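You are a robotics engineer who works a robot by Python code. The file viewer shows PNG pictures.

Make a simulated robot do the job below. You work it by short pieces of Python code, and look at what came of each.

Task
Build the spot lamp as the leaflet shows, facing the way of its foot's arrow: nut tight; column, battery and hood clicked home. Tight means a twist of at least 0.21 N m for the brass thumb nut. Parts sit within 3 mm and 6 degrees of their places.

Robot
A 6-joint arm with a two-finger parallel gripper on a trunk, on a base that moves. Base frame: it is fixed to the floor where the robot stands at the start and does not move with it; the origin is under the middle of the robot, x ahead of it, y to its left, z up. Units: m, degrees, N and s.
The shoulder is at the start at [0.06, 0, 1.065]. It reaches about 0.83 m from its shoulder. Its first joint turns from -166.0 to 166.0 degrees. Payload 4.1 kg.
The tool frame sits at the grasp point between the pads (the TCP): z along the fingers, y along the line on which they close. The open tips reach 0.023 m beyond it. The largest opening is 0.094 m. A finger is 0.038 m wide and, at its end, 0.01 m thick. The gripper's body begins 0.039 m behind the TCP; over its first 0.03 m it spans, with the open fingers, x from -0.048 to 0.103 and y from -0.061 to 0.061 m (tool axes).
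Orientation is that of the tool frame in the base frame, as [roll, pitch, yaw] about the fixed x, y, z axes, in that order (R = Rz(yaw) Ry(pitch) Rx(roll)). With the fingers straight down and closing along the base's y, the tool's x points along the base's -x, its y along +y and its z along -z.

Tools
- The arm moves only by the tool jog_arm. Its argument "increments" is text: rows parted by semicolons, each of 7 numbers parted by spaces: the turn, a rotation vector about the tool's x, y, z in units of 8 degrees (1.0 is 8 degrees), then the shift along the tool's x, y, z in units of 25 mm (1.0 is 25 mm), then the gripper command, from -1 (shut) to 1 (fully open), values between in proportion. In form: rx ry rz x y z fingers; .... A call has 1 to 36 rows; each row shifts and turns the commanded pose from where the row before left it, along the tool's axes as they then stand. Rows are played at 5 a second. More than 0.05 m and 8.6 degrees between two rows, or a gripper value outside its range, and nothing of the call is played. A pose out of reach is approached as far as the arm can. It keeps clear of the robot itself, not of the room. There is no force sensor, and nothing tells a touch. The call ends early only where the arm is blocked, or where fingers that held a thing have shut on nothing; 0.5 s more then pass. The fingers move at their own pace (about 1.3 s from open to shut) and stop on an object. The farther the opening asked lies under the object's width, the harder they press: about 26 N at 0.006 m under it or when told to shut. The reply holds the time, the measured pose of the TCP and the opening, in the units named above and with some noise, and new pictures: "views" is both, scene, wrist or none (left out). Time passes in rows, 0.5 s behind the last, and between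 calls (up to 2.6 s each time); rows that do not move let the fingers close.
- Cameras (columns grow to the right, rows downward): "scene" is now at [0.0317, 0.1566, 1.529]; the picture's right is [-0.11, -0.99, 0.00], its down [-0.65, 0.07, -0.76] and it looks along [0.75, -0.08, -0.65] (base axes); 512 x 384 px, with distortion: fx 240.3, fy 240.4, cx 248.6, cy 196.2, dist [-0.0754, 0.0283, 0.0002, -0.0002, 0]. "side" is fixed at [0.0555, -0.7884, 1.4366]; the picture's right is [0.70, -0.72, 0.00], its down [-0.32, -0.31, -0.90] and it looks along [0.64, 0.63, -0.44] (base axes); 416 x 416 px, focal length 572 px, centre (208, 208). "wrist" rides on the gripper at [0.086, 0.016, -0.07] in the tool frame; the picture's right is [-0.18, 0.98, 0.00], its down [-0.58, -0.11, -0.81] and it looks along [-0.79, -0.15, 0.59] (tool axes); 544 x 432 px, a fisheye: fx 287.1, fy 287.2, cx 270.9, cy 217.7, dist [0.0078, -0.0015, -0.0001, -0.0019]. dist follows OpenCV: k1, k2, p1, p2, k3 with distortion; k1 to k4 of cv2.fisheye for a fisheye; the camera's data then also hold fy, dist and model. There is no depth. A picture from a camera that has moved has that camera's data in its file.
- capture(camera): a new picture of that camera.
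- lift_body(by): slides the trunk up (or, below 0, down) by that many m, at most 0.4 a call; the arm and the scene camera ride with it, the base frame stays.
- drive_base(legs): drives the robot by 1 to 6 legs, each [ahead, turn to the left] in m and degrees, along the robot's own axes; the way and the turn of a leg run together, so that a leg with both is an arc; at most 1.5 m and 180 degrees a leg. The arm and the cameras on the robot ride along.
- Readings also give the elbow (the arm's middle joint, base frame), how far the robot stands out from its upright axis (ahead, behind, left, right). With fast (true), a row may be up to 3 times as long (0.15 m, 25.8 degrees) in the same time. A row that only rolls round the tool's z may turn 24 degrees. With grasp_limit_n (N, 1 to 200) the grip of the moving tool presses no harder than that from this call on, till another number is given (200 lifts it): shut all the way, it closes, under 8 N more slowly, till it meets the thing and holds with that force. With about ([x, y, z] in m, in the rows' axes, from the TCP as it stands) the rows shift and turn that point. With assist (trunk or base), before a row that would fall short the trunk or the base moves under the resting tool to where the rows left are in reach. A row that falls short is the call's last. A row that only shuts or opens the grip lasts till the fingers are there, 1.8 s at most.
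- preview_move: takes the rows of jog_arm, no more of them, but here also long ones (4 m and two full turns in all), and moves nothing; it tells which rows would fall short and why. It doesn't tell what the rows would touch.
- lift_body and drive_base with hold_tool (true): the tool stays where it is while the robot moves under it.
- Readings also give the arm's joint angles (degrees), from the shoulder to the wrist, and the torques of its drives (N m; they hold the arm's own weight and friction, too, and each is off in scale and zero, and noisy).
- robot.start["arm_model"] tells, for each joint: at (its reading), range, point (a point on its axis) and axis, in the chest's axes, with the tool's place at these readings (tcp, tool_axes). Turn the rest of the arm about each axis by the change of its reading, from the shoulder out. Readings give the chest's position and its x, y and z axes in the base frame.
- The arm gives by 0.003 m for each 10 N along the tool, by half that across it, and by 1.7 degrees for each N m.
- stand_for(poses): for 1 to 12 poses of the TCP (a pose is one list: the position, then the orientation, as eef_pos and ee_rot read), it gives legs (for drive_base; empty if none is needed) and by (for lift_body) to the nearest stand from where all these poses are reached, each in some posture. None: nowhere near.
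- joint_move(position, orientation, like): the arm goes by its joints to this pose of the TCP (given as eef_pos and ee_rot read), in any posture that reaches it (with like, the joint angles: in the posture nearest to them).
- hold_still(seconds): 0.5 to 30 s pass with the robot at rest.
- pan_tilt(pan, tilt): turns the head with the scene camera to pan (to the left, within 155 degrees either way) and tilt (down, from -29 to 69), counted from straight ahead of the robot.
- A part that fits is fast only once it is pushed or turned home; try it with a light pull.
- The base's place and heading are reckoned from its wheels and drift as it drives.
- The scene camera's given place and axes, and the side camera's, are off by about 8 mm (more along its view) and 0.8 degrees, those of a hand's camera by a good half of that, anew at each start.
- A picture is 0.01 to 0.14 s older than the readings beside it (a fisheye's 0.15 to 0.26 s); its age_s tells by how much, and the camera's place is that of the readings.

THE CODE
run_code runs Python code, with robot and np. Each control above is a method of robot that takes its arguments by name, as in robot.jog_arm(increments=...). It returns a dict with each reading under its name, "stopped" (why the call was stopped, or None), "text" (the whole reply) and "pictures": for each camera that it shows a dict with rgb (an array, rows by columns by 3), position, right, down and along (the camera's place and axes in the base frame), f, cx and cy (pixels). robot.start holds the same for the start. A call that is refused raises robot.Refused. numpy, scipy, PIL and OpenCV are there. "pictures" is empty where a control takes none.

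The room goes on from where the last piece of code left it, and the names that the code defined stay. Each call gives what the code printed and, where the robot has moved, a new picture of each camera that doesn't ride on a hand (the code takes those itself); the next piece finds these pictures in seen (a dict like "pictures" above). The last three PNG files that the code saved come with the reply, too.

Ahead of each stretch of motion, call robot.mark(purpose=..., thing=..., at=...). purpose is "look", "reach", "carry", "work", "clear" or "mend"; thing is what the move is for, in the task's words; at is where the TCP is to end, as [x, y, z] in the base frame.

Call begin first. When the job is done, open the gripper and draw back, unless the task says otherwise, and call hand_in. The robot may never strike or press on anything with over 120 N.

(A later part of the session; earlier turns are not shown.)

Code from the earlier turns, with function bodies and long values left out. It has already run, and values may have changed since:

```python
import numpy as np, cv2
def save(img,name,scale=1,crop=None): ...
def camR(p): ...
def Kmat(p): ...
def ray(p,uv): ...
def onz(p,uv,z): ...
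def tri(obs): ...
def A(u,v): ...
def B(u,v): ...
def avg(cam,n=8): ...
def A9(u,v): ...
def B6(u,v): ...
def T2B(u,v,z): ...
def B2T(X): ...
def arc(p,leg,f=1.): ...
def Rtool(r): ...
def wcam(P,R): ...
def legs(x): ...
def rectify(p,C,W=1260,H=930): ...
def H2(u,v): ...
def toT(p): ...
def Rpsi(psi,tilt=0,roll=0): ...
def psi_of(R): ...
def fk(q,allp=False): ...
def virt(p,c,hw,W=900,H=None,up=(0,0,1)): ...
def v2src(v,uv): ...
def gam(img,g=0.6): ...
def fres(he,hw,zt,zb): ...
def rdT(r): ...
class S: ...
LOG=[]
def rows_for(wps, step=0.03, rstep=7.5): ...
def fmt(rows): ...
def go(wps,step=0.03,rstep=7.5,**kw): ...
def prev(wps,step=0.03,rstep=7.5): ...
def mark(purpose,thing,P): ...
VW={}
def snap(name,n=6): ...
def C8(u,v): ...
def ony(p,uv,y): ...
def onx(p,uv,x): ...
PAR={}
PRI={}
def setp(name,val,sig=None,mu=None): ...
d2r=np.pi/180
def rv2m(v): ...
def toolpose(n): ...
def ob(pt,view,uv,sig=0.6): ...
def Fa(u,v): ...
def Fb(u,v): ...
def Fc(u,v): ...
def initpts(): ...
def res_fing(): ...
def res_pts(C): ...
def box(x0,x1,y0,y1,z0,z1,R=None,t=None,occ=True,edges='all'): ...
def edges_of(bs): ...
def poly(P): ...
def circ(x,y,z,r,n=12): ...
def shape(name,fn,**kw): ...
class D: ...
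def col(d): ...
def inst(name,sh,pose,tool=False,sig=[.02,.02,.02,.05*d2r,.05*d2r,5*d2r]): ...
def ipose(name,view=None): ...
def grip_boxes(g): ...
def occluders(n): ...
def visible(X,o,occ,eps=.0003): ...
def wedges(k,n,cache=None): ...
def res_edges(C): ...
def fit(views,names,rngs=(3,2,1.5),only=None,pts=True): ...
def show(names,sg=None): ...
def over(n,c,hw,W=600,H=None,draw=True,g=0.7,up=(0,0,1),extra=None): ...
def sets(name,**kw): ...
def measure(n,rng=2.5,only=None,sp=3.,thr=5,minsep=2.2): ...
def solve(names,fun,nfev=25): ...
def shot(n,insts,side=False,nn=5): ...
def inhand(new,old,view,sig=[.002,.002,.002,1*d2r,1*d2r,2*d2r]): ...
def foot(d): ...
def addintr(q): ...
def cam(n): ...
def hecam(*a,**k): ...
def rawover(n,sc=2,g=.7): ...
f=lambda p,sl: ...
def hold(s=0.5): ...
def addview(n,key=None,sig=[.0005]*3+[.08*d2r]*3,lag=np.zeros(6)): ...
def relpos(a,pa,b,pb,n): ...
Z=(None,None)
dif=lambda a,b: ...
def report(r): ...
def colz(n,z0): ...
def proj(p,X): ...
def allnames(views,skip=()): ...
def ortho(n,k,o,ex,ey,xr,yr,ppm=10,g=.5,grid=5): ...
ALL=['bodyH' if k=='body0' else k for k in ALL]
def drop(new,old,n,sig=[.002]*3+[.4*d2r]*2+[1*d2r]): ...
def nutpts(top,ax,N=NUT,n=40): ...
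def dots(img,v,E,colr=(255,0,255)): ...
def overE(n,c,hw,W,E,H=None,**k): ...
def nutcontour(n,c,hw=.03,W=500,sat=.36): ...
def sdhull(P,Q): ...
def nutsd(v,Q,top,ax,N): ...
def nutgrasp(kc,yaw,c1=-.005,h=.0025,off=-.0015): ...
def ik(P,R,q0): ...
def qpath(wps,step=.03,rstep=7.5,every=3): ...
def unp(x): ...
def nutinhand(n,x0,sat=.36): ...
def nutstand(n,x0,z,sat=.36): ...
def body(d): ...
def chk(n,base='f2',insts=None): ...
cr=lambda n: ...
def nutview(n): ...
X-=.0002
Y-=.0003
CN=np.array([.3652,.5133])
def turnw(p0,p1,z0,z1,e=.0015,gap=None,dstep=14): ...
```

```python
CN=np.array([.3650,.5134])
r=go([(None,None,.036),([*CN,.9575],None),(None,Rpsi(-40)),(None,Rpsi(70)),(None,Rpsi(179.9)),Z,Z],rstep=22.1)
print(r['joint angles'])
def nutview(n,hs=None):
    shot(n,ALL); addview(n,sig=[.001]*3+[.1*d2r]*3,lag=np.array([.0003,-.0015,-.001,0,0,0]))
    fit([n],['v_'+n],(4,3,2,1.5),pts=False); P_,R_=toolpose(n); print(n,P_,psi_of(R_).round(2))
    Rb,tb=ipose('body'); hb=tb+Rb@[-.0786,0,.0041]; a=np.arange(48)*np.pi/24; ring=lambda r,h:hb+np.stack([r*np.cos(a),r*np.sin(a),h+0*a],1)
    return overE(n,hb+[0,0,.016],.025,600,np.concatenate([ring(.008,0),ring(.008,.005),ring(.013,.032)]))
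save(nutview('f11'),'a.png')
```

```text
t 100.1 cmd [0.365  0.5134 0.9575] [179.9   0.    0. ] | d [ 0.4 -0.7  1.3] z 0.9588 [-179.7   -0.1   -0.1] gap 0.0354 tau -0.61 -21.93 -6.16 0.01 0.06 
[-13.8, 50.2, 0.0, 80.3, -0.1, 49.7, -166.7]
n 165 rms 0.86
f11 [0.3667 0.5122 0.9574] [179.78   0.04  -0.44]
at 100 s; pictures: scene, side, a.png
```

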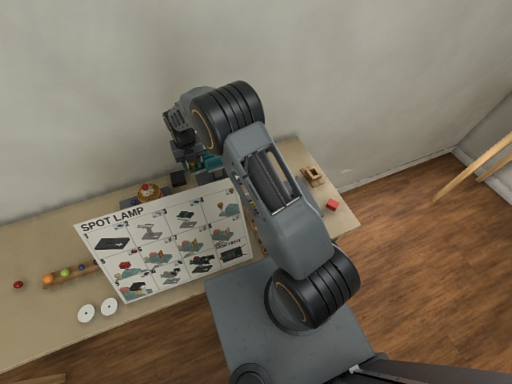

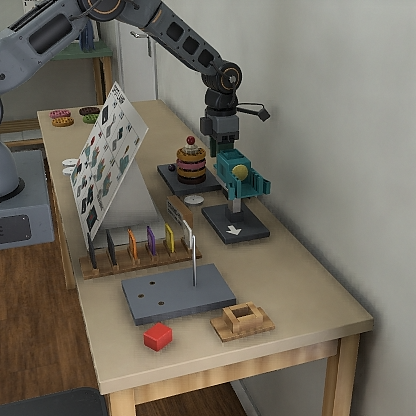

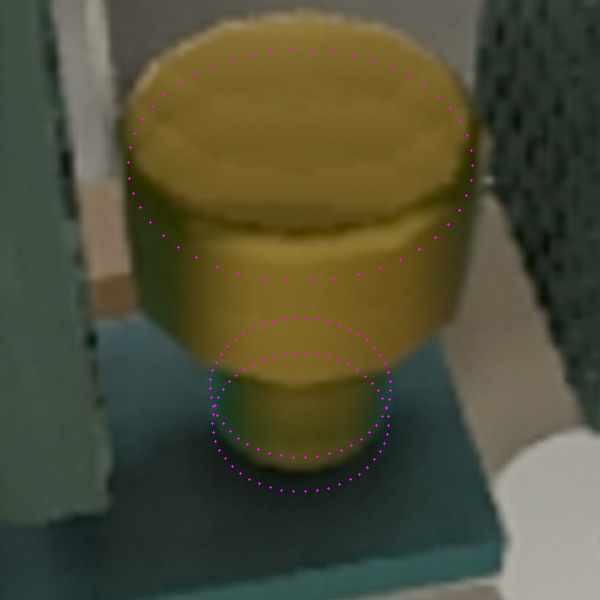

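```python
r=go([(None,None,0.0),([*CN,.9558],None)],grasp_limit_n=16)
psi=179.9; z=.9558
while psi>-149:
    psi-=55; z-=.0003
    r=go([([*CN,z],Rpsi(psi))],rstep=8)
    if abs(r['joint torques'][6]-.04)>.17 or r['stopped']: break
save(nutview('f12'),'a.png')
```

```text
t 101.3 cmd [0.365  0.5134 0.9558] [179.9   0.    0. ] | d [ 0.4 -1.   2.9] z 0.9587 [-179.8   -0.2   -0.2] gap 0.0268 tau -2.31 -20.55 -6.35 -0.36 0.06 
t 103.1 cmd [0.365  0.5134 0.9555] [124.9   0.    0. ] | d [ 0.7 -0.4  3. ] z 0.9585 [125.    0.2  -0. ] gap 0.0268 tau -0.9 -19.29 -5.19 0.09 0.02 
t 104.8 cmd [0.365  0.5134 0.9552] [69.9 -0.   0. ] | d [2.2 0.  3.5] z 0.9587 [70. -0. -0.] gap 0.0268 tau 0.28 -20.37 -4.74 0.35 0.05 
t 106.5 cmd [0.365  0.5134 0.9549] [14.9 -0.   0. ] | d [ 2.9 -0.6  2.6] z 0.9575 [14.6 -0.5  0.1] gap 0.0268 tau -1.79 -20.72 -4.55 0.43 0.07 
t 108.2 cmd [0.365  0.5134 0.9546] [-40.1  -0.   -0. ] | d [ 2.8 -1.2  2.7] z 0.9573 [-40.2  -0.3  -0. ] gap 0.0268 tau -2.86 -20.35 -5.2 0.19 0.04 
t 109.9 cmd [0.365  0.5134 0.9543] [-95.1   0.   -0. ] | d [ 1.3 -1.5  2.6] z 0.9569 [-95.3  -0.1  -0.3] gap 0.0268 tau -2.19 -21.6 -5.65 0.16 0.07 
t 111.6 cmd [0.365  0.5134 0.954 ] [-150.1    0.    -0. ] | d [ 1.5 -0.8  4. ] z 0.9580 [-150.4    0.    -0.2] gap 0.0268 tau -2.28 -21.64 -6.76 -0.23 0.03 
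n 114 rms 0.84
f12 [0.3674 0.5109 0.9572] [-150.28   -0.09   -0.13]
at 112 s; pictures: scene, side, a.png
```

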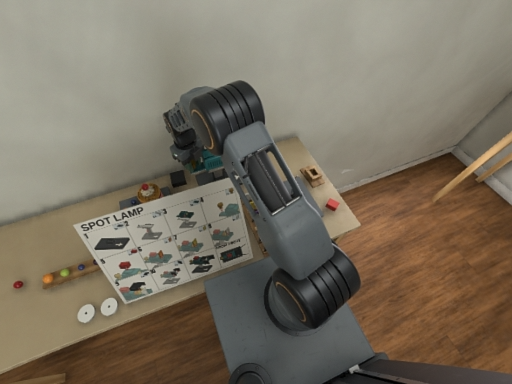

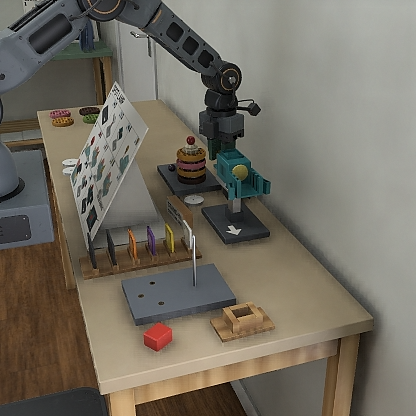

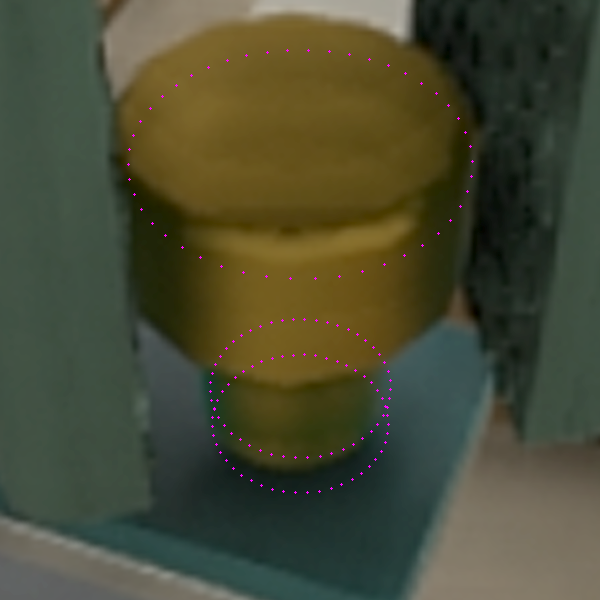

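```python
addview('f10',sig=[.001]*3+[.1*d2r]*3,lag=np.array([.0003,-.0015,-.001,0,0,0])); fit(['f10'],['v_f10'],(3,2,1.5),pts=False); print(toolpose('f10')[0])
save(np.hstack([ortho(n,'body',[0,0,4.1],[1,0,0],[0,1,0],(-100,-60),(-42,24),10,g=.55) for n in ('f9','f10','f12')]),'a.png')
```

```text
n 221 rms 0.72
[0.3689 0.5121 0.9584]
at 112 s; pictures: a.png
```

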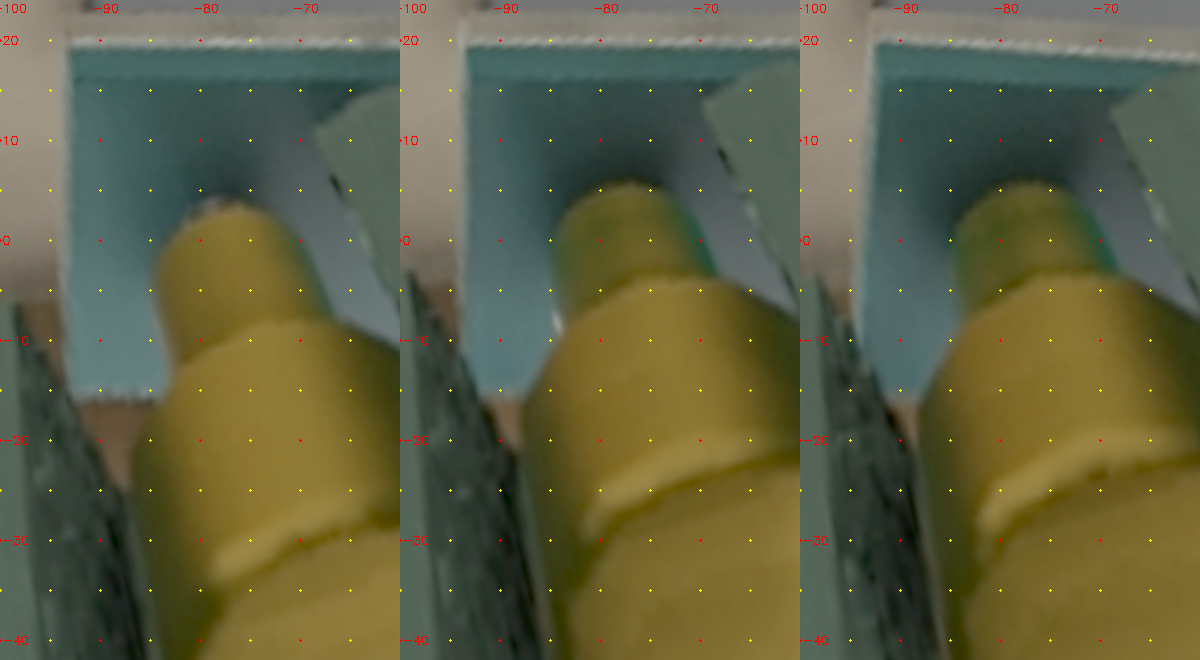

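```python
sn=avg('side',8)
dd=np.clip(128+3*(sn['rgb'].astype(float)-VW['f2s']['rgb']),0,255).astype(np.uint8)
save(np.hstack([cv2.resize(x[140:255,180:295],None,fx=4,fy=4,interpolation=cv2.INTER_CUBIC) for x in (dd,sn['rgb'])]),'a.png')
addview('f12',sig=[.001]*3+[.1*d2r]*3,lag=np.array([.0003,-.0015,-.001,0,0,0]))
save(np.vstack([rawover('f10',2)[:480],rawover('f12',2)[:480]]),'b.png')
```

```text
at 112 s; pictures: a.png, b.png
```

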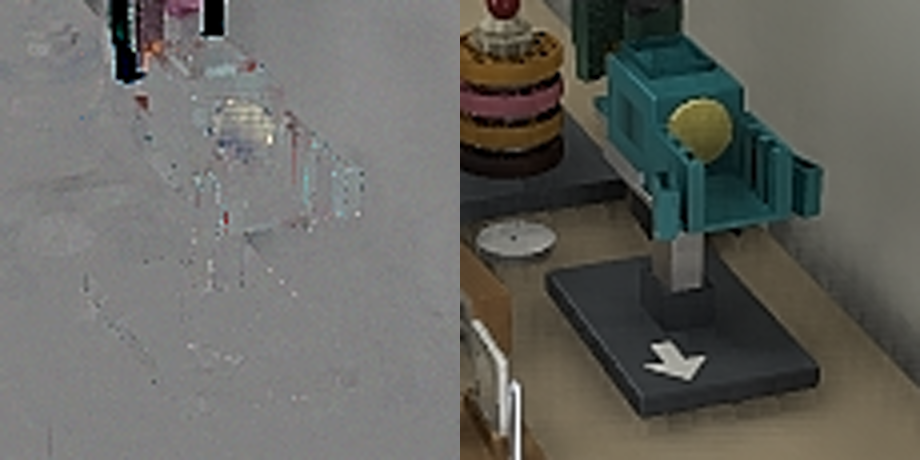

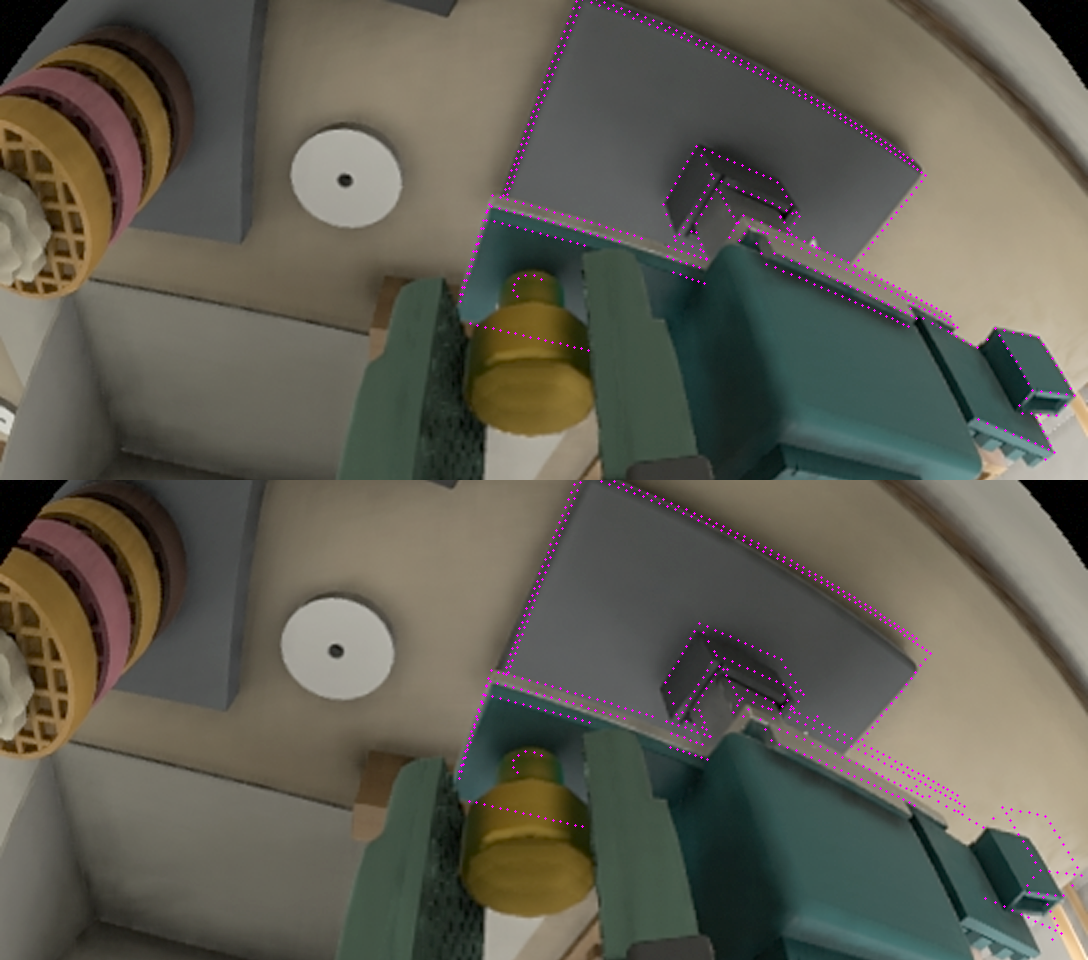

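```python
PRI['v_f12'][1][5]=5*d2r; PAR['v_f12'][5]+=3*d2r
fit(['f12'],['v_f12'],(5,3,2,1.5),pts=False); P_,R_=toolpose('f12'); print(P_,psi_of(R_))
save(np.hstack([ortho(n,'body',[0,0,4.1],[1,0,0],[0,1,0],(-100,-50),(-62,24),8,g=.55) for n in ('f10','f11','f12')]),'a.png')
```

```text
n 243 rms 0.73
[0.3671 0.5108 0.9559] [-146.8415   -0.1552   -0.1982]
at 112 s; pictures: a.png
```

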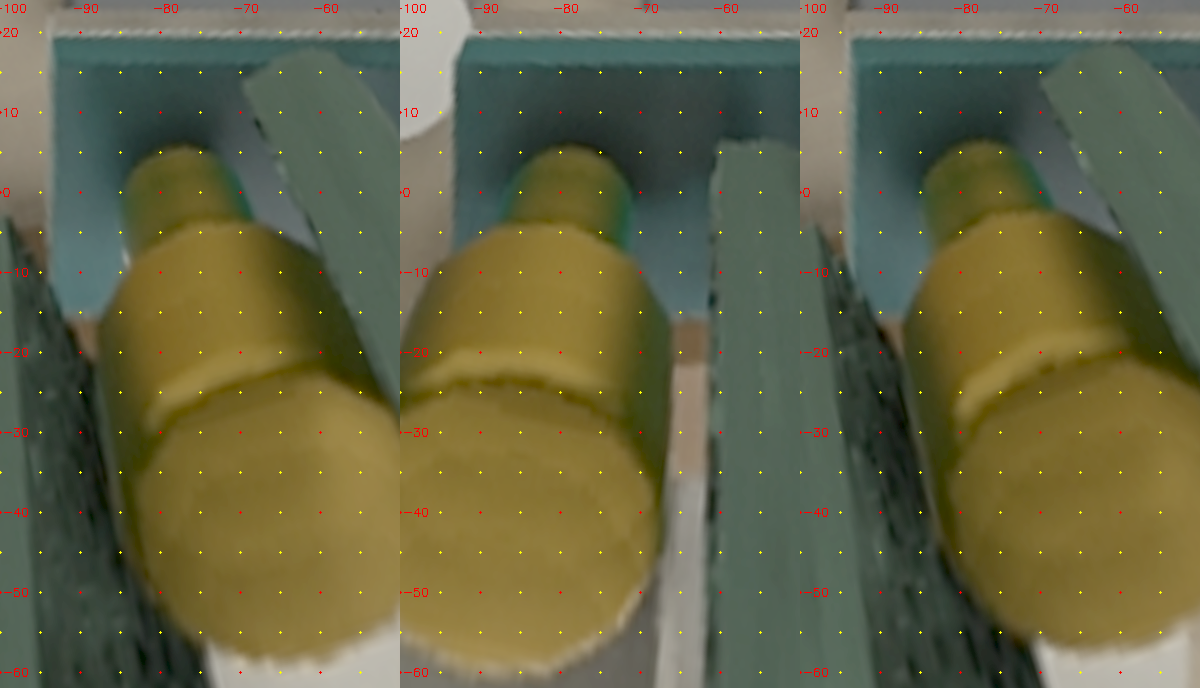

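```python
CN=np.array([.3650,.5130])
def stroke(z):
    global psi
    go([(None,None,.036),([*CN,z],None),(None,Rpsi(-40)),(None,Rpsi(70)),(None,Rpsi(179.9)),Z,(None,None,0.0),([*CN,z-.0008],None)],rstep=22.1)
    psi=179.9; z-=.0008
    while psi>-149:
        psi-=55; z-=.0002
        r=go([([*CN,z],Rpsi(psi))],rstep=8)
        if abs(r['joint torques'][6]-.04)>.15 or r['stopped']: break
stroke(.9555)
r=go([Z,Z])
save(np.hstack([nutview('f13'),ortho('f13','body',[0,0,4.1],[1,0,0],[0,1,0],(-110,-45),(-51,24),8,g=.55)]),'a.png')
```

```text
t 116.8 cmd [0.365  0.513  0.9547] [179.9   0.    0. ] | d [ 1.8 -0.1  3.5] z 0.9582 [179.7  -0.1  -0. ] gap 0.0268 tau -0.96 -21.54 -6.62 0.09 -0.02 
t 118.6 cmd [0.365  0.513  0.9545] [124.9   0.    0. ] | d [ 2.4 -1.2  2.5] z 0.9570 [124.7   0.1  -0.1] gap 0.0268 tau -0.84 -21.84 -6.45 0.1 0.05 
t 120.3 cmd [0.365  0.513  0.9543] [69.9 -0.   0. ] | d [ 2.7 -1.1  2.5] z 0.9568 [69.5 -0.  -0.1] gap 0.0268 tau -1.1 -22.01 -6.38 0.21 0.05 
t 122.1 cmd [0.365  0.513  0.9541] [14.9 -0.   0. ] | d [ 2.8 -1.4  2.6] z 0.9567 [14.4  0.1 -0.1] gap 0.0268 tau -2.06 -21.82 -4.95 0.49 0.12 
t 123.8 cmd [0.365  0.513  0.9539] [-40.1  -0.   -0. ] | d [ 1.9 -0.9  3. ] z 0.9569 [-40.1  -0.1  -0.1] gap 0.0268 tau -0.78 -21.45 -6.33 0.16 0.09 
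t 125.6 cmd [0.365  0.513  0.9537] [-95.1   0.   -0. ] | d [ 1.7 -1.   3.1] z 0.9568 [-95.3  -0.3   0. ] gap 0.0268 tau -1.99 -23.1 -7.62 -0.13 0.1 
t 127.3 cmd [0.365  0.513  0.9535] [-150.1    0.    -0. ] | d [ 1.4 -0.9  3.1] z 0.9566 [-150.4    0.    -0.1] gap 0.0268 tau -1.7 -24.2 -7.93 -0.32 0.09 
t 127.7 cmd [0.365  0.513  0.9535] [-150.1    0.    -0. ] | d [ 1.4 -0.9  3.1] z 0.9566 [-150.4   -0.1   -0.1] gap 0.0268 tau -1.39 -24.18 -7.65 -0.37 0.05 
n 213 rms 0.73
f13 [0.3671 0.5109 0.9549] [-150.56   -0.06   -0.16]
at 128 s; pictures: scene, side, a.png
```

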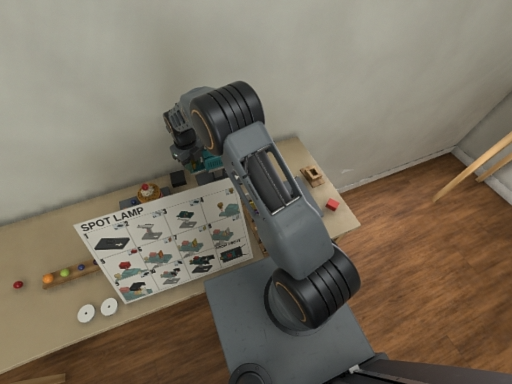

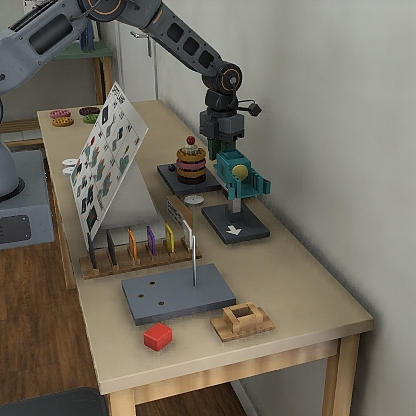

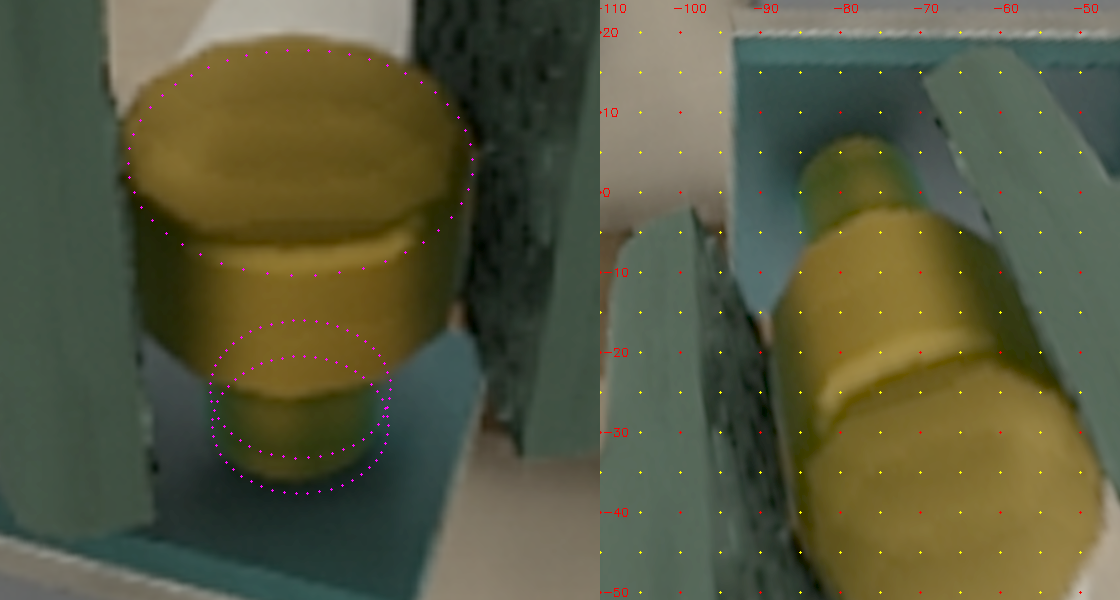

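```python
stroke(.9545)
r=go([Z,Z])
save(np.hstack([nutview('f14'),ortho('f14','body',[0,0,4.1],[1,0,0],[0,1,0],(-110,-45),(-38,37),8,g=.55)]),'a.png')
```

```text
t 133.1 cmd [0.365  0.513  0.9537] [179.9   0.    0. ] | d [ 0.3 -1.8  5.1] z 0.9588 [179.8  -0.2  -0.1] gap 0.0267 tau -0.66 -20.15 -5.99 -0.06 0.05 
t 134.9 cmd [0.365  0.513  0.9535] [124.9   0.    0. ] | d [ 0.6 -1.4  5.1] z 0.9586 [124.8  -0.1   0.1] gap 0.0268 tau -0.94 -20.59 -5.6 0.06 0.05 
t 136.6 cmd [0.365  0.513  0.9533] [69.9 -0.   0. ] | d [ 2.8 -1.7  4.8] z 0.9581 [69.6  0.   0.1] gap 0.0268 tau -0.36 -20.59 -4.16 0.63 0.06 
t 138.3 cmd [0.365  0.513  0.9531] [14.9 -0.   0. ] | d [ 3.1 -2.   4.8] z 0.9579 [14.6 -0.4  0.1] gap 0.0268 tau -0.99 -21.49 -4.96 0.66 0.05 
t 140.0 cmd [0.365  0.513  0.9529] [-40.1  -0.   -0. ] | d [ 3.1 -1.2  4.4] z 0.9573 [-40.5  -0.3   0. ] gap 0.0268 tau -1.79 -20.44 -4.4 0.44 0.06 
t 141.7 cmd [0.365  0.513  0.9527] [-95.1   0.   -0. ] | d [ 2.6 -1.4  4.4] z 0.9571 [-95.7   0.1  -0.2] gap 0.0268 tau -1.87 -20.64 -4.8 0.43 0.07 
t 143.4 cmd [0.365  0.513  0.9525] [-150.1    0.    -0. ] | d [-0.2 -0.3  5.2] z 0.9577 [-150.5   -0.    -0.2] gap 0.0268 tau -0.76 -21.82 -6.26 0.05 0.03 
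t 144.0 cmd [0.365  0.513  0.9525] [-150.1    0.    -0. ] | d [-0.2 -0.3  5.2] z 0.9577 [-150.4    0.    -0.2] gap 0.0268 tau -1.09 -21.93 -6.41 -0.01 -0.03 
n 206 rms 0.82
f14 [0.3645 0.5096 0.9569] [-149.9    -0.08    0.1 ]
at 144 s; pictures: scene, side, a.png
```

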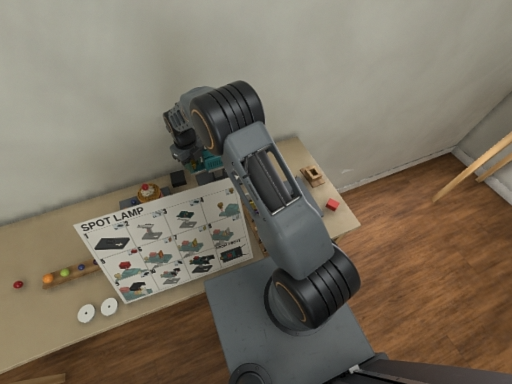

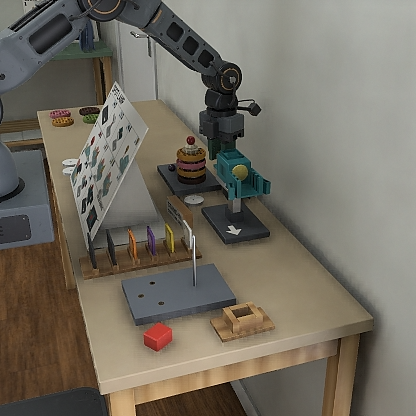

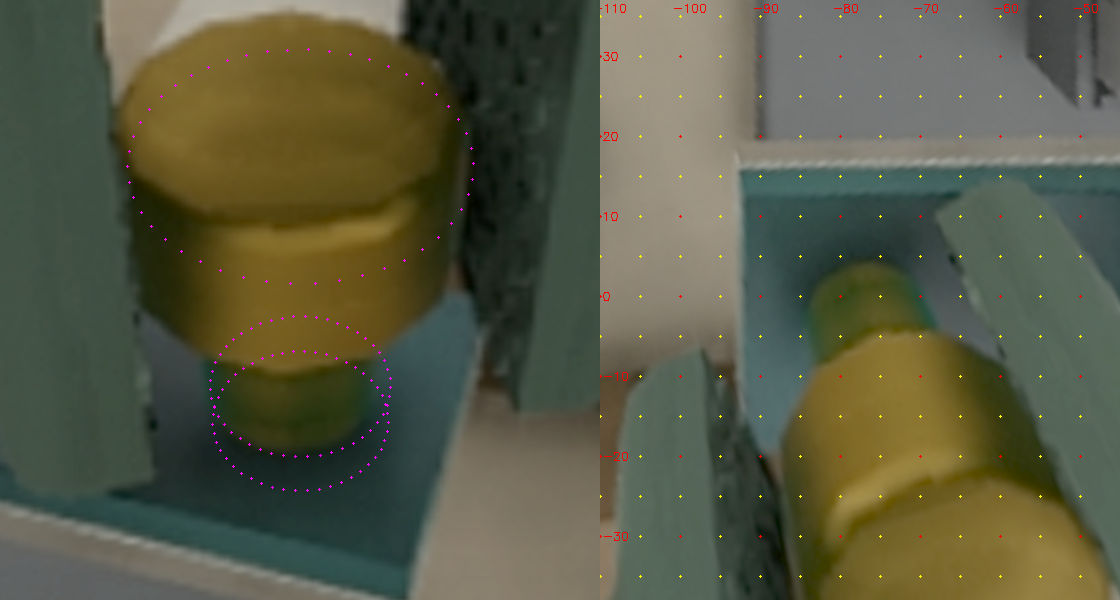

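```python
z=.951
go([(None,None,.036),([*CN,z],None),(None,Rpsi(-40)),(None,Rpsi(70)),(None,Rpsi(179.9)),Z,(None,None,0.0),([*CN,z-.0005],None)],rstep=22.1)
psi=179.9; z-=.0005
while psi>-149:
    psi-=30; z-=.0001
    r=go([([*CN,z],Rpsi(psi))],rstep=7.6)
    if abs(r['joint torques'][6]-.04)>.13 or r['stopped']: break
```

```text
t 149.3 cmd [0.365  0.513  0.9505] [179.9   0.    0. ] | d [ 0.6 -1.   5.8] z 0.9563 [179.6  -0.1  -0. ] gap 0.0268 tau -0.93 -20.37 -5.88 0.01 0.02 
t 150.5 cmd [0.365  0.513  0.9504] [149.9   0.    0. ] | d [ 0.4 -1.1  5.8] z 0.9562 [149.7   0.3   0.1] gap 0.0268 tau -1.58 -20.76 -4.73 0.26 0.09 
t 151.6 cmd [0.365  0.513  0.9503] [119.9   0.    0. ] | d [ 0.4 -1.1  5.8] z 0.9561 [119.7   0.3   0.1] gap 0.0268 tau -0.87 -21.3 -6.25 0.16 0.07 
t 152.7 cmd [0.365  0.513  0.9502] [89.9 -0.   0. ] | d [ 0.4 -1.1  5.8] z 0.9560 [89.7  0.1  0.1] gap 0.0268 tau -0.52 -21.21 -6.25 0.34 0.06 
t 153.8 cmd [0.365  0.513  0.9501] [59.9 -0.   0. ] | d [ 0.3 -1.   5.8] z 0.9559 [59.8  0.2  0.1] gap 0.0268 tau -1.82 -21.59 -5.31 0.56 0.07 
t 154.9 cmd [0.365 0.513 0.95 ] [29.9 -0.   0. ] | d [ 0.3 -1.   5.8] z 0.9558 [29.6  0.1  0.2] gap 0.0268 tau -1.71 -21.81 -5.02 0.48 0.11 
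t 156.0 cmd [0.365  0.513  0.9499] [-0.1 -0.  -0. ] | d [ 0.2 -0.9  5.9] z 0.9558 [-0.7 -0.1  0.1] gap 0.0268 tau -1.34 -22.17 -5.39 0.43 0.09 
t 157.1 cmd [0.365  0.513  0.9498] [-30.1  -0.   -0. ] | d [ 0.5 -1.   6.4] z 0.9562 [-30.6  -0.2   0.1] gap 0.0268 tau -1.66 -21.85 -5.36 0.4 0.09 
t 158.2 cmd [0.365  0.513  0.9497] [-60.1  -0.   -0. ] | d [ 0.7 -1.   6.4] z 0.9561 [-60.7  -0.2   0.2] gap 0.0268 tau -0.88 -21.61 -6.34 0.11 0.01 
t 159.3 cmd [0.365  0.513  0.9496] [-90.1   0.   -0. ] | d [ 0.7 -1.   6.4] z 0.9560 [-90.5  -0.1   0.2] gap 0.0268 tau -0.86 -22.01 -5.82 -0.02 0.1 
t 160.4 cmd [0.365  0.513  0.9495] [-120.1    0.    -0. ] | d [ 0.7 -1.   6.4] z 0.9559 [-120.4   -0.1    0.1] gap 0.0268 tau -1.83 -21.39 -5.47 0.58 0.05 
t 161.6 cmd [0.365  0.513  0.9494] [-150.1    0.    -0. ] | d [ 0.9 -1.1  6.4] z 0.9558 [-150.6   -0.1    0.1] gap 0.0268 tau -0.96 -21.7 -6.31 0.06 0.08
at 162 s; pictures: scene, side
```

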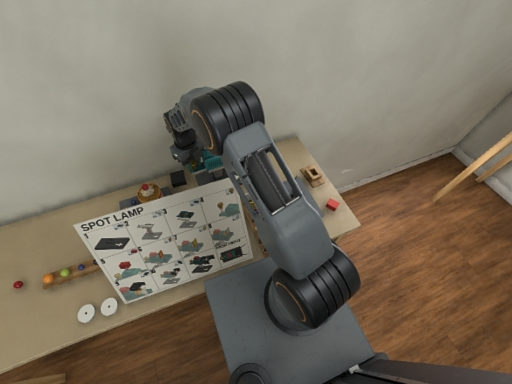

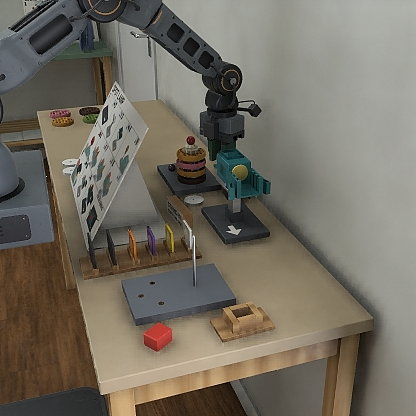

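```python
r=go([Z,Z]); shot('f15',ALL)
def locate(n,sig=.004,ysig=.3,dyaw=0,grid=(-.003,0,.003),only=None):
    addview(n,sig=[sig]*3+[.12*d2r]*2+[ysig*d2r],lag=np.array([0,-.001,-.001,0,0,dyaw*d2r])); k='v_'+n; x0=PAR[k].copy(); best=None
    for dx in grid:
        for dy in grid:
            PAR[k]=x0+[dx,dy,0,0,0,0]
            for rg in (5,3,2,1.5):
                measure(n,rg,only); solve([k],lambda:res_edges({n:cam(n)}),5)
            measure(n,1.5,only); sc=np.exp(-res_edges({n:cam(n)})**2).sum()
            if best is None or sc>best[0]: best=(sc,PAR[k].copy())
    PAR[k]=best[1]; P,R=toolpose(n); print(n,'score',round(best[0]),'true',P,psi_of(R).round(2),'true-cmd',((P-VW[n]['Pc'])*1000).round(1)); return P,R
for n in ('f10','f13','f14','f15'): locate(n)
locate('f12',ysig=2,dyaw=3.4)
save(np.hstack([ortho(n,'body',[0,0,4.1],[1,0,0],[0,1,0],(-95,-65),(-62,24),8,g=.5) for n in ('f10','f12','f13','f14','f15')]),'a.png')
```

```text
t 162.0 cmd [0.365  0.513  0.9494] [-150.1    0.    -0. ] | d [ 0.9 -1.1  6.4] z 0.9558 [-150.6   -0.1    0.1] gap 0.0268 tau -1.16 -22.14 -6.36 0.04 0.02 
f10 score 148 true [0.3692 0.5121 0.9587] [-150.19   -0.37   -0.18] true-cmd [ 2.7 -1.9 -0.3]
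f13 score 139 true [0.3673 0.5109 0.9549] [-150.62   -0.09   -0.11] true-cmd [ 2.3 -2.1  1.4]
f14 score 139 true [0.3673 0.5109 0.9562] [-150.84   -0.24   -0.19] true-cmd [ 2.3 -2.1  3.7]
f15 score 143 true [0.3677 0.5111 0.9539] [-150.95   -0.13    0.07] true-cmd [ 2.7 -1.9  4.5]
f12 score 156 true [0.3671 0.5108 0.9558] [-146.83   -0.19   -0.21] true-cmd [ 2.1 -2.6  1.8]
at 162 s; pictures: scene, side, a.png
```

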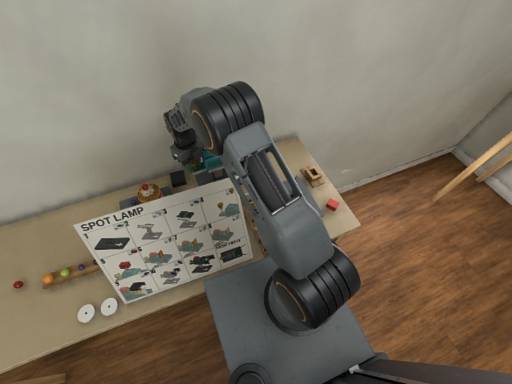

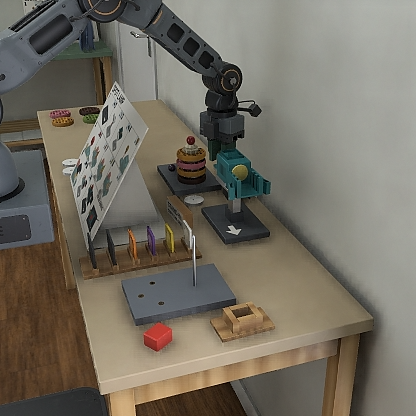

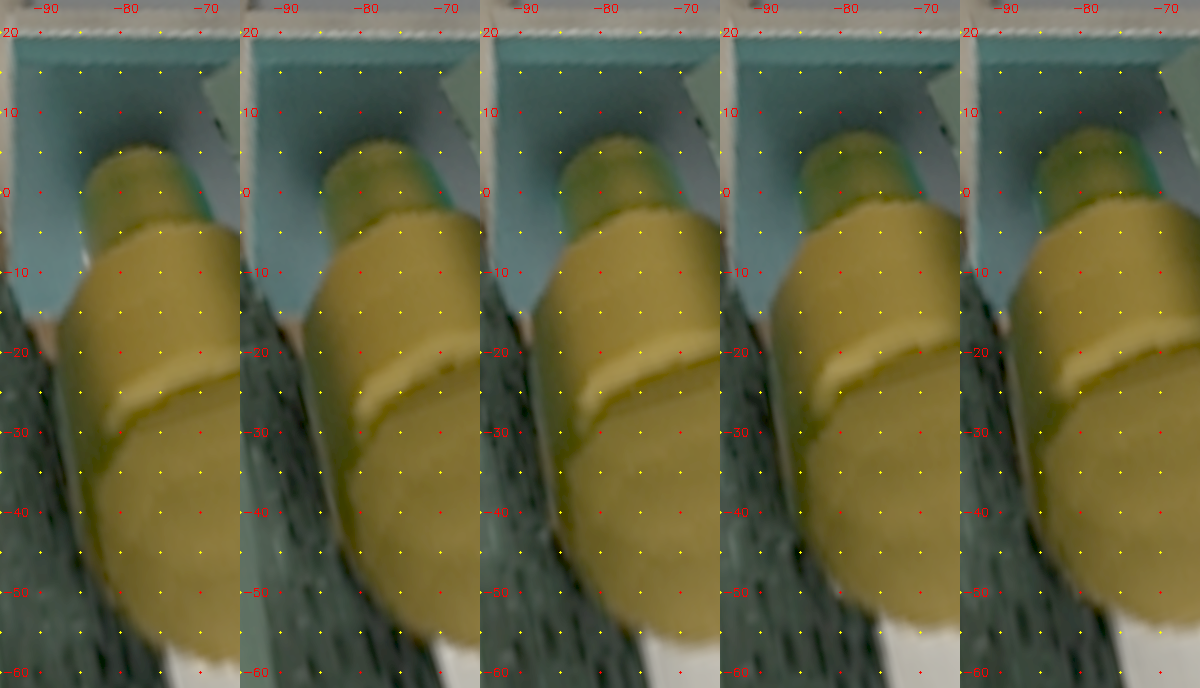

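```python
z=.9485
go([(None,None,.036),([*CN,z],None),(None,Rpsi(-40)),(None,Rpsi(70)),(None,Rpsi(179.9)),Z,(None,None,0.0)],rstep=22.1)
psi=179.9
while psi>-149:
    psi-=30; z-=.0001
    r=go([([*CN,z],Rpsi(psi))],rstep=7.6)
    if abs(r['joint torques'][6]-.04)>.13 or r['stopped']: break
```

```text
t 167.2 cmd [0.365  0.513  0.9485] [179.9   0.    0. ] | d [0.9 0.8 6.2] z 0.9547 [179.5  -0.1  -0.2] gap 0.0268 tau -2.29 -22.55 -7.07 -0.3 0.06 
t 168.4 cmd [0.365  0.513  0.9484] [149.9   0.    0. ] | d [0.9 0.8 6.2] z 0.9546 [149.5  -0.2  -0.1] gap 0.0268 tau -0.57 -21.97 -6.5 0.01 0.05 
t 169.5 cmd [0.365  0.513  0.9483] [119.9   0.    0. ] | d [0.9 0.8 6.2] z 0.9545 [119.7  -0.1   0. ] gap 0.0268 tau -0.85 -21.95 -6.16 0.05 0.04 
t 170.6 cmd [0.365  0.513  0.9482] [89.9 -0.   0. ] | d [0.9 0.8 6.2] z 0.9544 [89.6 -0.1 -0. ] gap 0.0268 tau -1.53 -21.8 -5.3 0.44 0.12 
t 171.7 cmd [0.365  0.513  0.9481] [59.9 -0.   0. ] | d [0.9 0.8 6.2] z 0.9543 [59.5 -0.1  0. ] gap 0.0268 tau -1.56 -21.91 -5.42 0.46 0.11 
t 172.8 cmd [0.365 0.513 0.948] [29.9 -0.   0. ] | d [0.8 0.7 6.7] z 0.9547 [29.8 -0.2  0.1] gap 0.027 tau -1.38 -23.0 -5.61 0.29 0.23
at 173 s; pictures: scene, side
```

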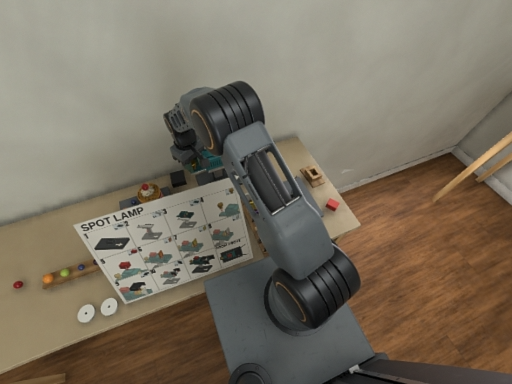

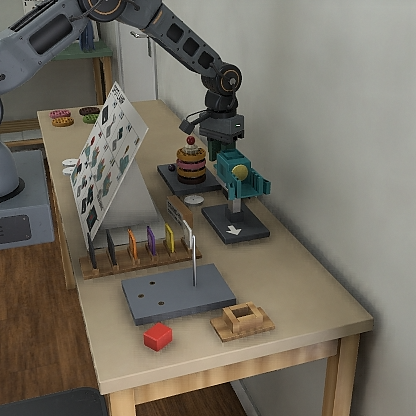

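```python
print('baseline',np.mean([l[2]['joint torques'][6] for l in LOG[:45]]),np.std([l[2]['joint torques'][6] for l in LOG[:45]]))
for i in range(5):
    psi-=7
    r=go([([*CN,z],Rpsi(psi)),Z],rstep=3.6)
    if r['joint torques'][6]>.38 or r['stopped'] or r['finger_gap']>.0275: break
```

```text
baseline 0.02888888888888889 0.0499876527964533
t 173.5 cmd [0.365 0.513 0.948] [22.9 -0.   0. ] | d [1.1 0.9 6.8] z 0.9548 [22.7  0.1 -0.2] gap 0.0266 tau -0.7 -21.57 -6.32 0.19 0.28 
t 174.2 cmd [0.365 0.513 0.948] [15.9 -0.   0. ] | d [1.2 0.8 6.8] z 0.9548 [15.9  0.1  0. ] gap 0.0266 tau -2.11 -21.93 -5.15 0.43 0.17 
t 175.0 cmd [0.365 0.513 0.948] [ 8.9 -0.   0. ] | d [0.9 0.8 6.9] z 0.9549 [ 8.8 -0.   0.1] gap 0.0269 tau -0.6 -21.72 -6.62 0.14 0.28 
t 175.7 cmd [0.365 0.513 0.948] [ 1.9 -0.   0. ] | d [0.6 0.8 6.8] z 0.9548 [ 2.  -0.1  0. ] gap 0.027 tau -0.64 -20.93 -5.02 -0.01 0.26 
t 176.5 cmd [0.365 0.513 0.948] [-5.1 -0.  -0. ] | d [0.5 1.  7.2] z 0.9552 [-5.2 -0.1  0.1] gap 0.027 tau -0.76 -22.1 -5.95 0.02 0.23
at 176 s; pictures: scene, side
```

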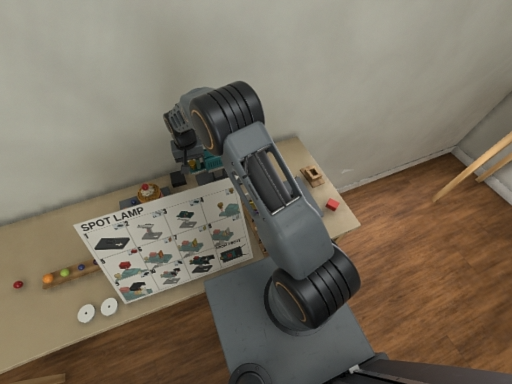

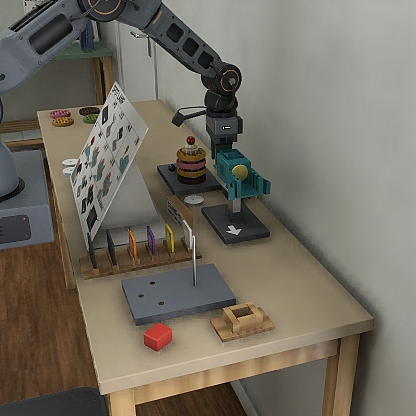

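```python
r=go([(None,None,0.0),Z],grasp_limit_n=200)
for i in range(6):
    psi-=8
    r=go([([*CN,z],Rpsi(psi)),Z],rstep=4.1)
    if r['joint torques'][6]>.45 or r['stopped']: break
```

```text
t 177.1 cmd [0.365 0.513 0.948] [-5.1 -0.  -0. ] | d [0.5 1.  7.2] z 0.9552 [-5.2 -0.1  0.1] gap 0.0266 tau -0.59 -21.61 -6.11 0.09 0.06 
t 177.9 cmd [0.365 0.513 0.948] [-13.1  -0.   -0. ] | d [0.8 1.2 7.2] z 0.9552 [-12.9  -0.2   0.3] gap 0.0266 tau -0.62 -21.71 -6.02 0.03 0.39 
t 178.6 cmd [0.365 0.513 0.948] [-21.1  -0.   -0. ] | d [0.8 1.3 7.3] z 0.9553 [-20.6  -0.2   0.2] gap 0.0266 tau -0.74 -21.71 -6.18 0.06 0.35 
t 179.5 cmd [0.365 0.513 0.948] [-29.1  -0.   -0. ] | d [0.7 1.4 7.2] z 0.9552 [-29.    0.1   0.1] gap 0.0266 tau 0.56 -22.35 -7.23 -0.29 0.27 
t 180.2 cmd [0.365 0.513 0.948] [-37.1  -0.   -0. ] | d [-0.3 -0.1  7.7] z 0.9557 [-36.7  -0.1   0.1] gap 0.0267 tau -0.53 -22.06 -6.03 0.04 0.44 
t 181.0 cmd [0.365 0.513 0.948] [-45.1  -0.   -0. ] | d [ 0.5 -1.8  5.4] z 0.9534 [-45.   -0.1   0.2] gap 0.0266 tau -1.02 -22.59 -6.18 -0.15 0.29 
t 181.8 cmd [0.365 0.513 0.948] [-53.1  -0.   -0. ] | d [ 0.3 -1.6  5.5] z 0.9535 [-52.9   0.    0.3] gap 0.0267 tau -0.71 -21.59 -6.12 0.01 0.38
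at 182 s; pictures: scene, side
```

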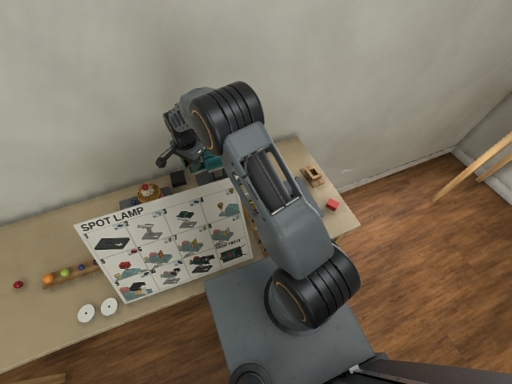

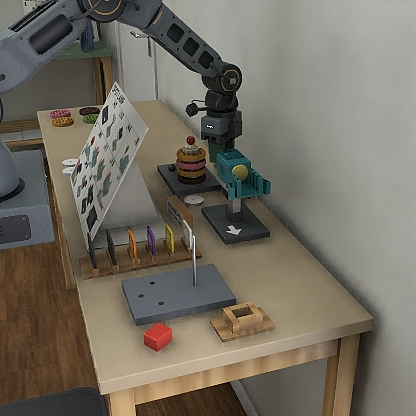

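```python
mark('clear','brass thumb nut',[.362,.47,1.035])
r=go([(None,None,.038),([*CN,1.0],None,None,.02),([.362,.47,1.03],Rpsi(-54.7),.06,.02),Z,Z])
shot('g1',ALL,True); P_,R_=locate('g1')
save(rawover('g1',2)[:620],'a.png')
```

```text
t 184.2 cmd [0.362 0.47  1.03 ] [-54.7  -0.   -0. ] | d [1.8 0.7 7.1] z 1.0371 [-55.   -0.   -0.1] gap 0.0597 tau -0.41 -21.28 -6.36 0.11 0.03 
g1 score 193 true [0.363  0.4694 1.0358] [-55.    -0.01  -0.06] true-cmd [ 1.  -0.6  5.8]
at 184 s; pictures: scene, side, a.png
```

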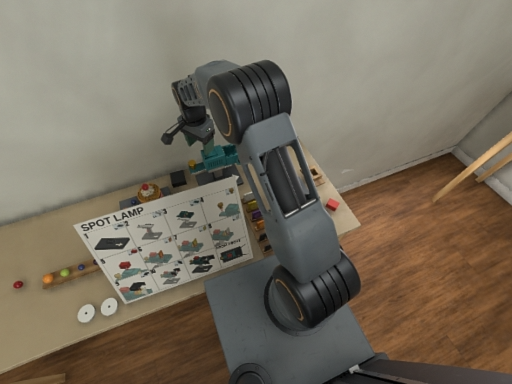

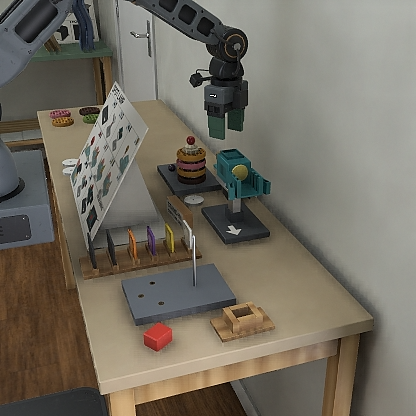

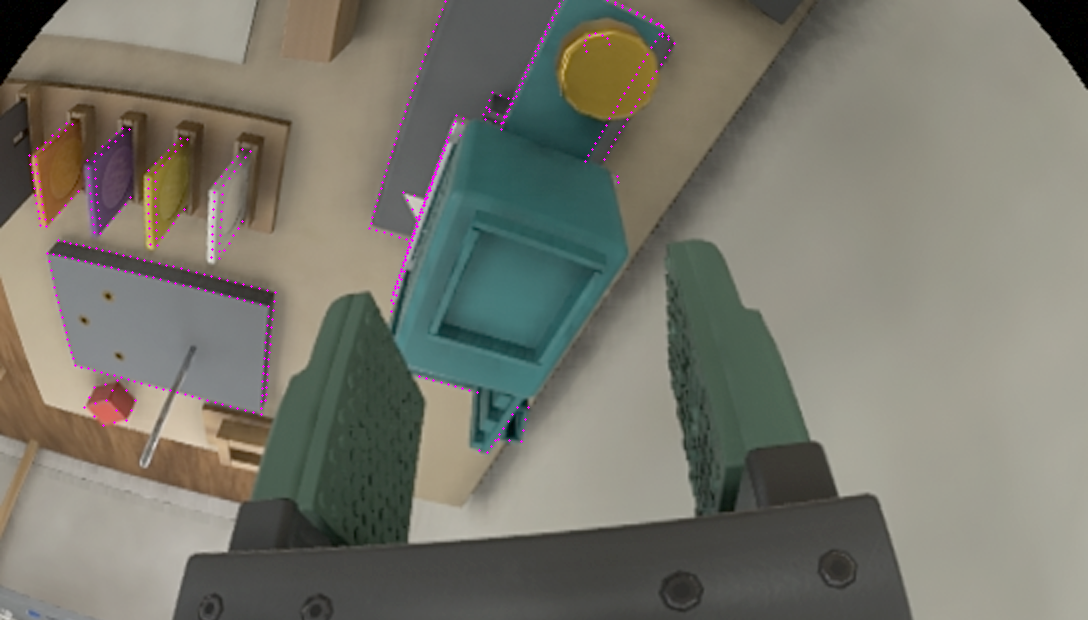

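```python
S.P=S.P+[0,0,.006]; S.R=Rpsi(-55.0)
Pb=np.array([.0973,.0686,.8325])
mark('reach','battery',Pb)
r=go([([.32,.34,1.036],None),([.19,.145,.985],None),(Pb+[.015,.012,.075],Rpsi(-54.7)),(Pb+[-.0005,0,.04],None,None,.018),Z,Z],step=.035)
shot('g2',ALL); P_,R_=locate('g2',grid=(-.002,.002))
save(np.hstack([over('g2',[.0973,.0686,.812],.04,500,500),rawover('g2',2)[:500,200:900]]),'a.png')
```

```text
t 188.3 cmd [0.0968 0.0686 0.8725] [-54.7   0.    0. ] | d [ 1.1 -0.1  1.1] z 0.8736 [-55.    0.   -0.2] gap 0.0597 tau -1.09 -18.81 -3.47 -0.04 0.1 
g2 score 49 true [0.0975 0.0678 0.8732] [-54.89   0.02  -0.09] true-cmd [ 0.7 -0.8  0.7]
at 188 s; pictures: scene, side, a.png
```

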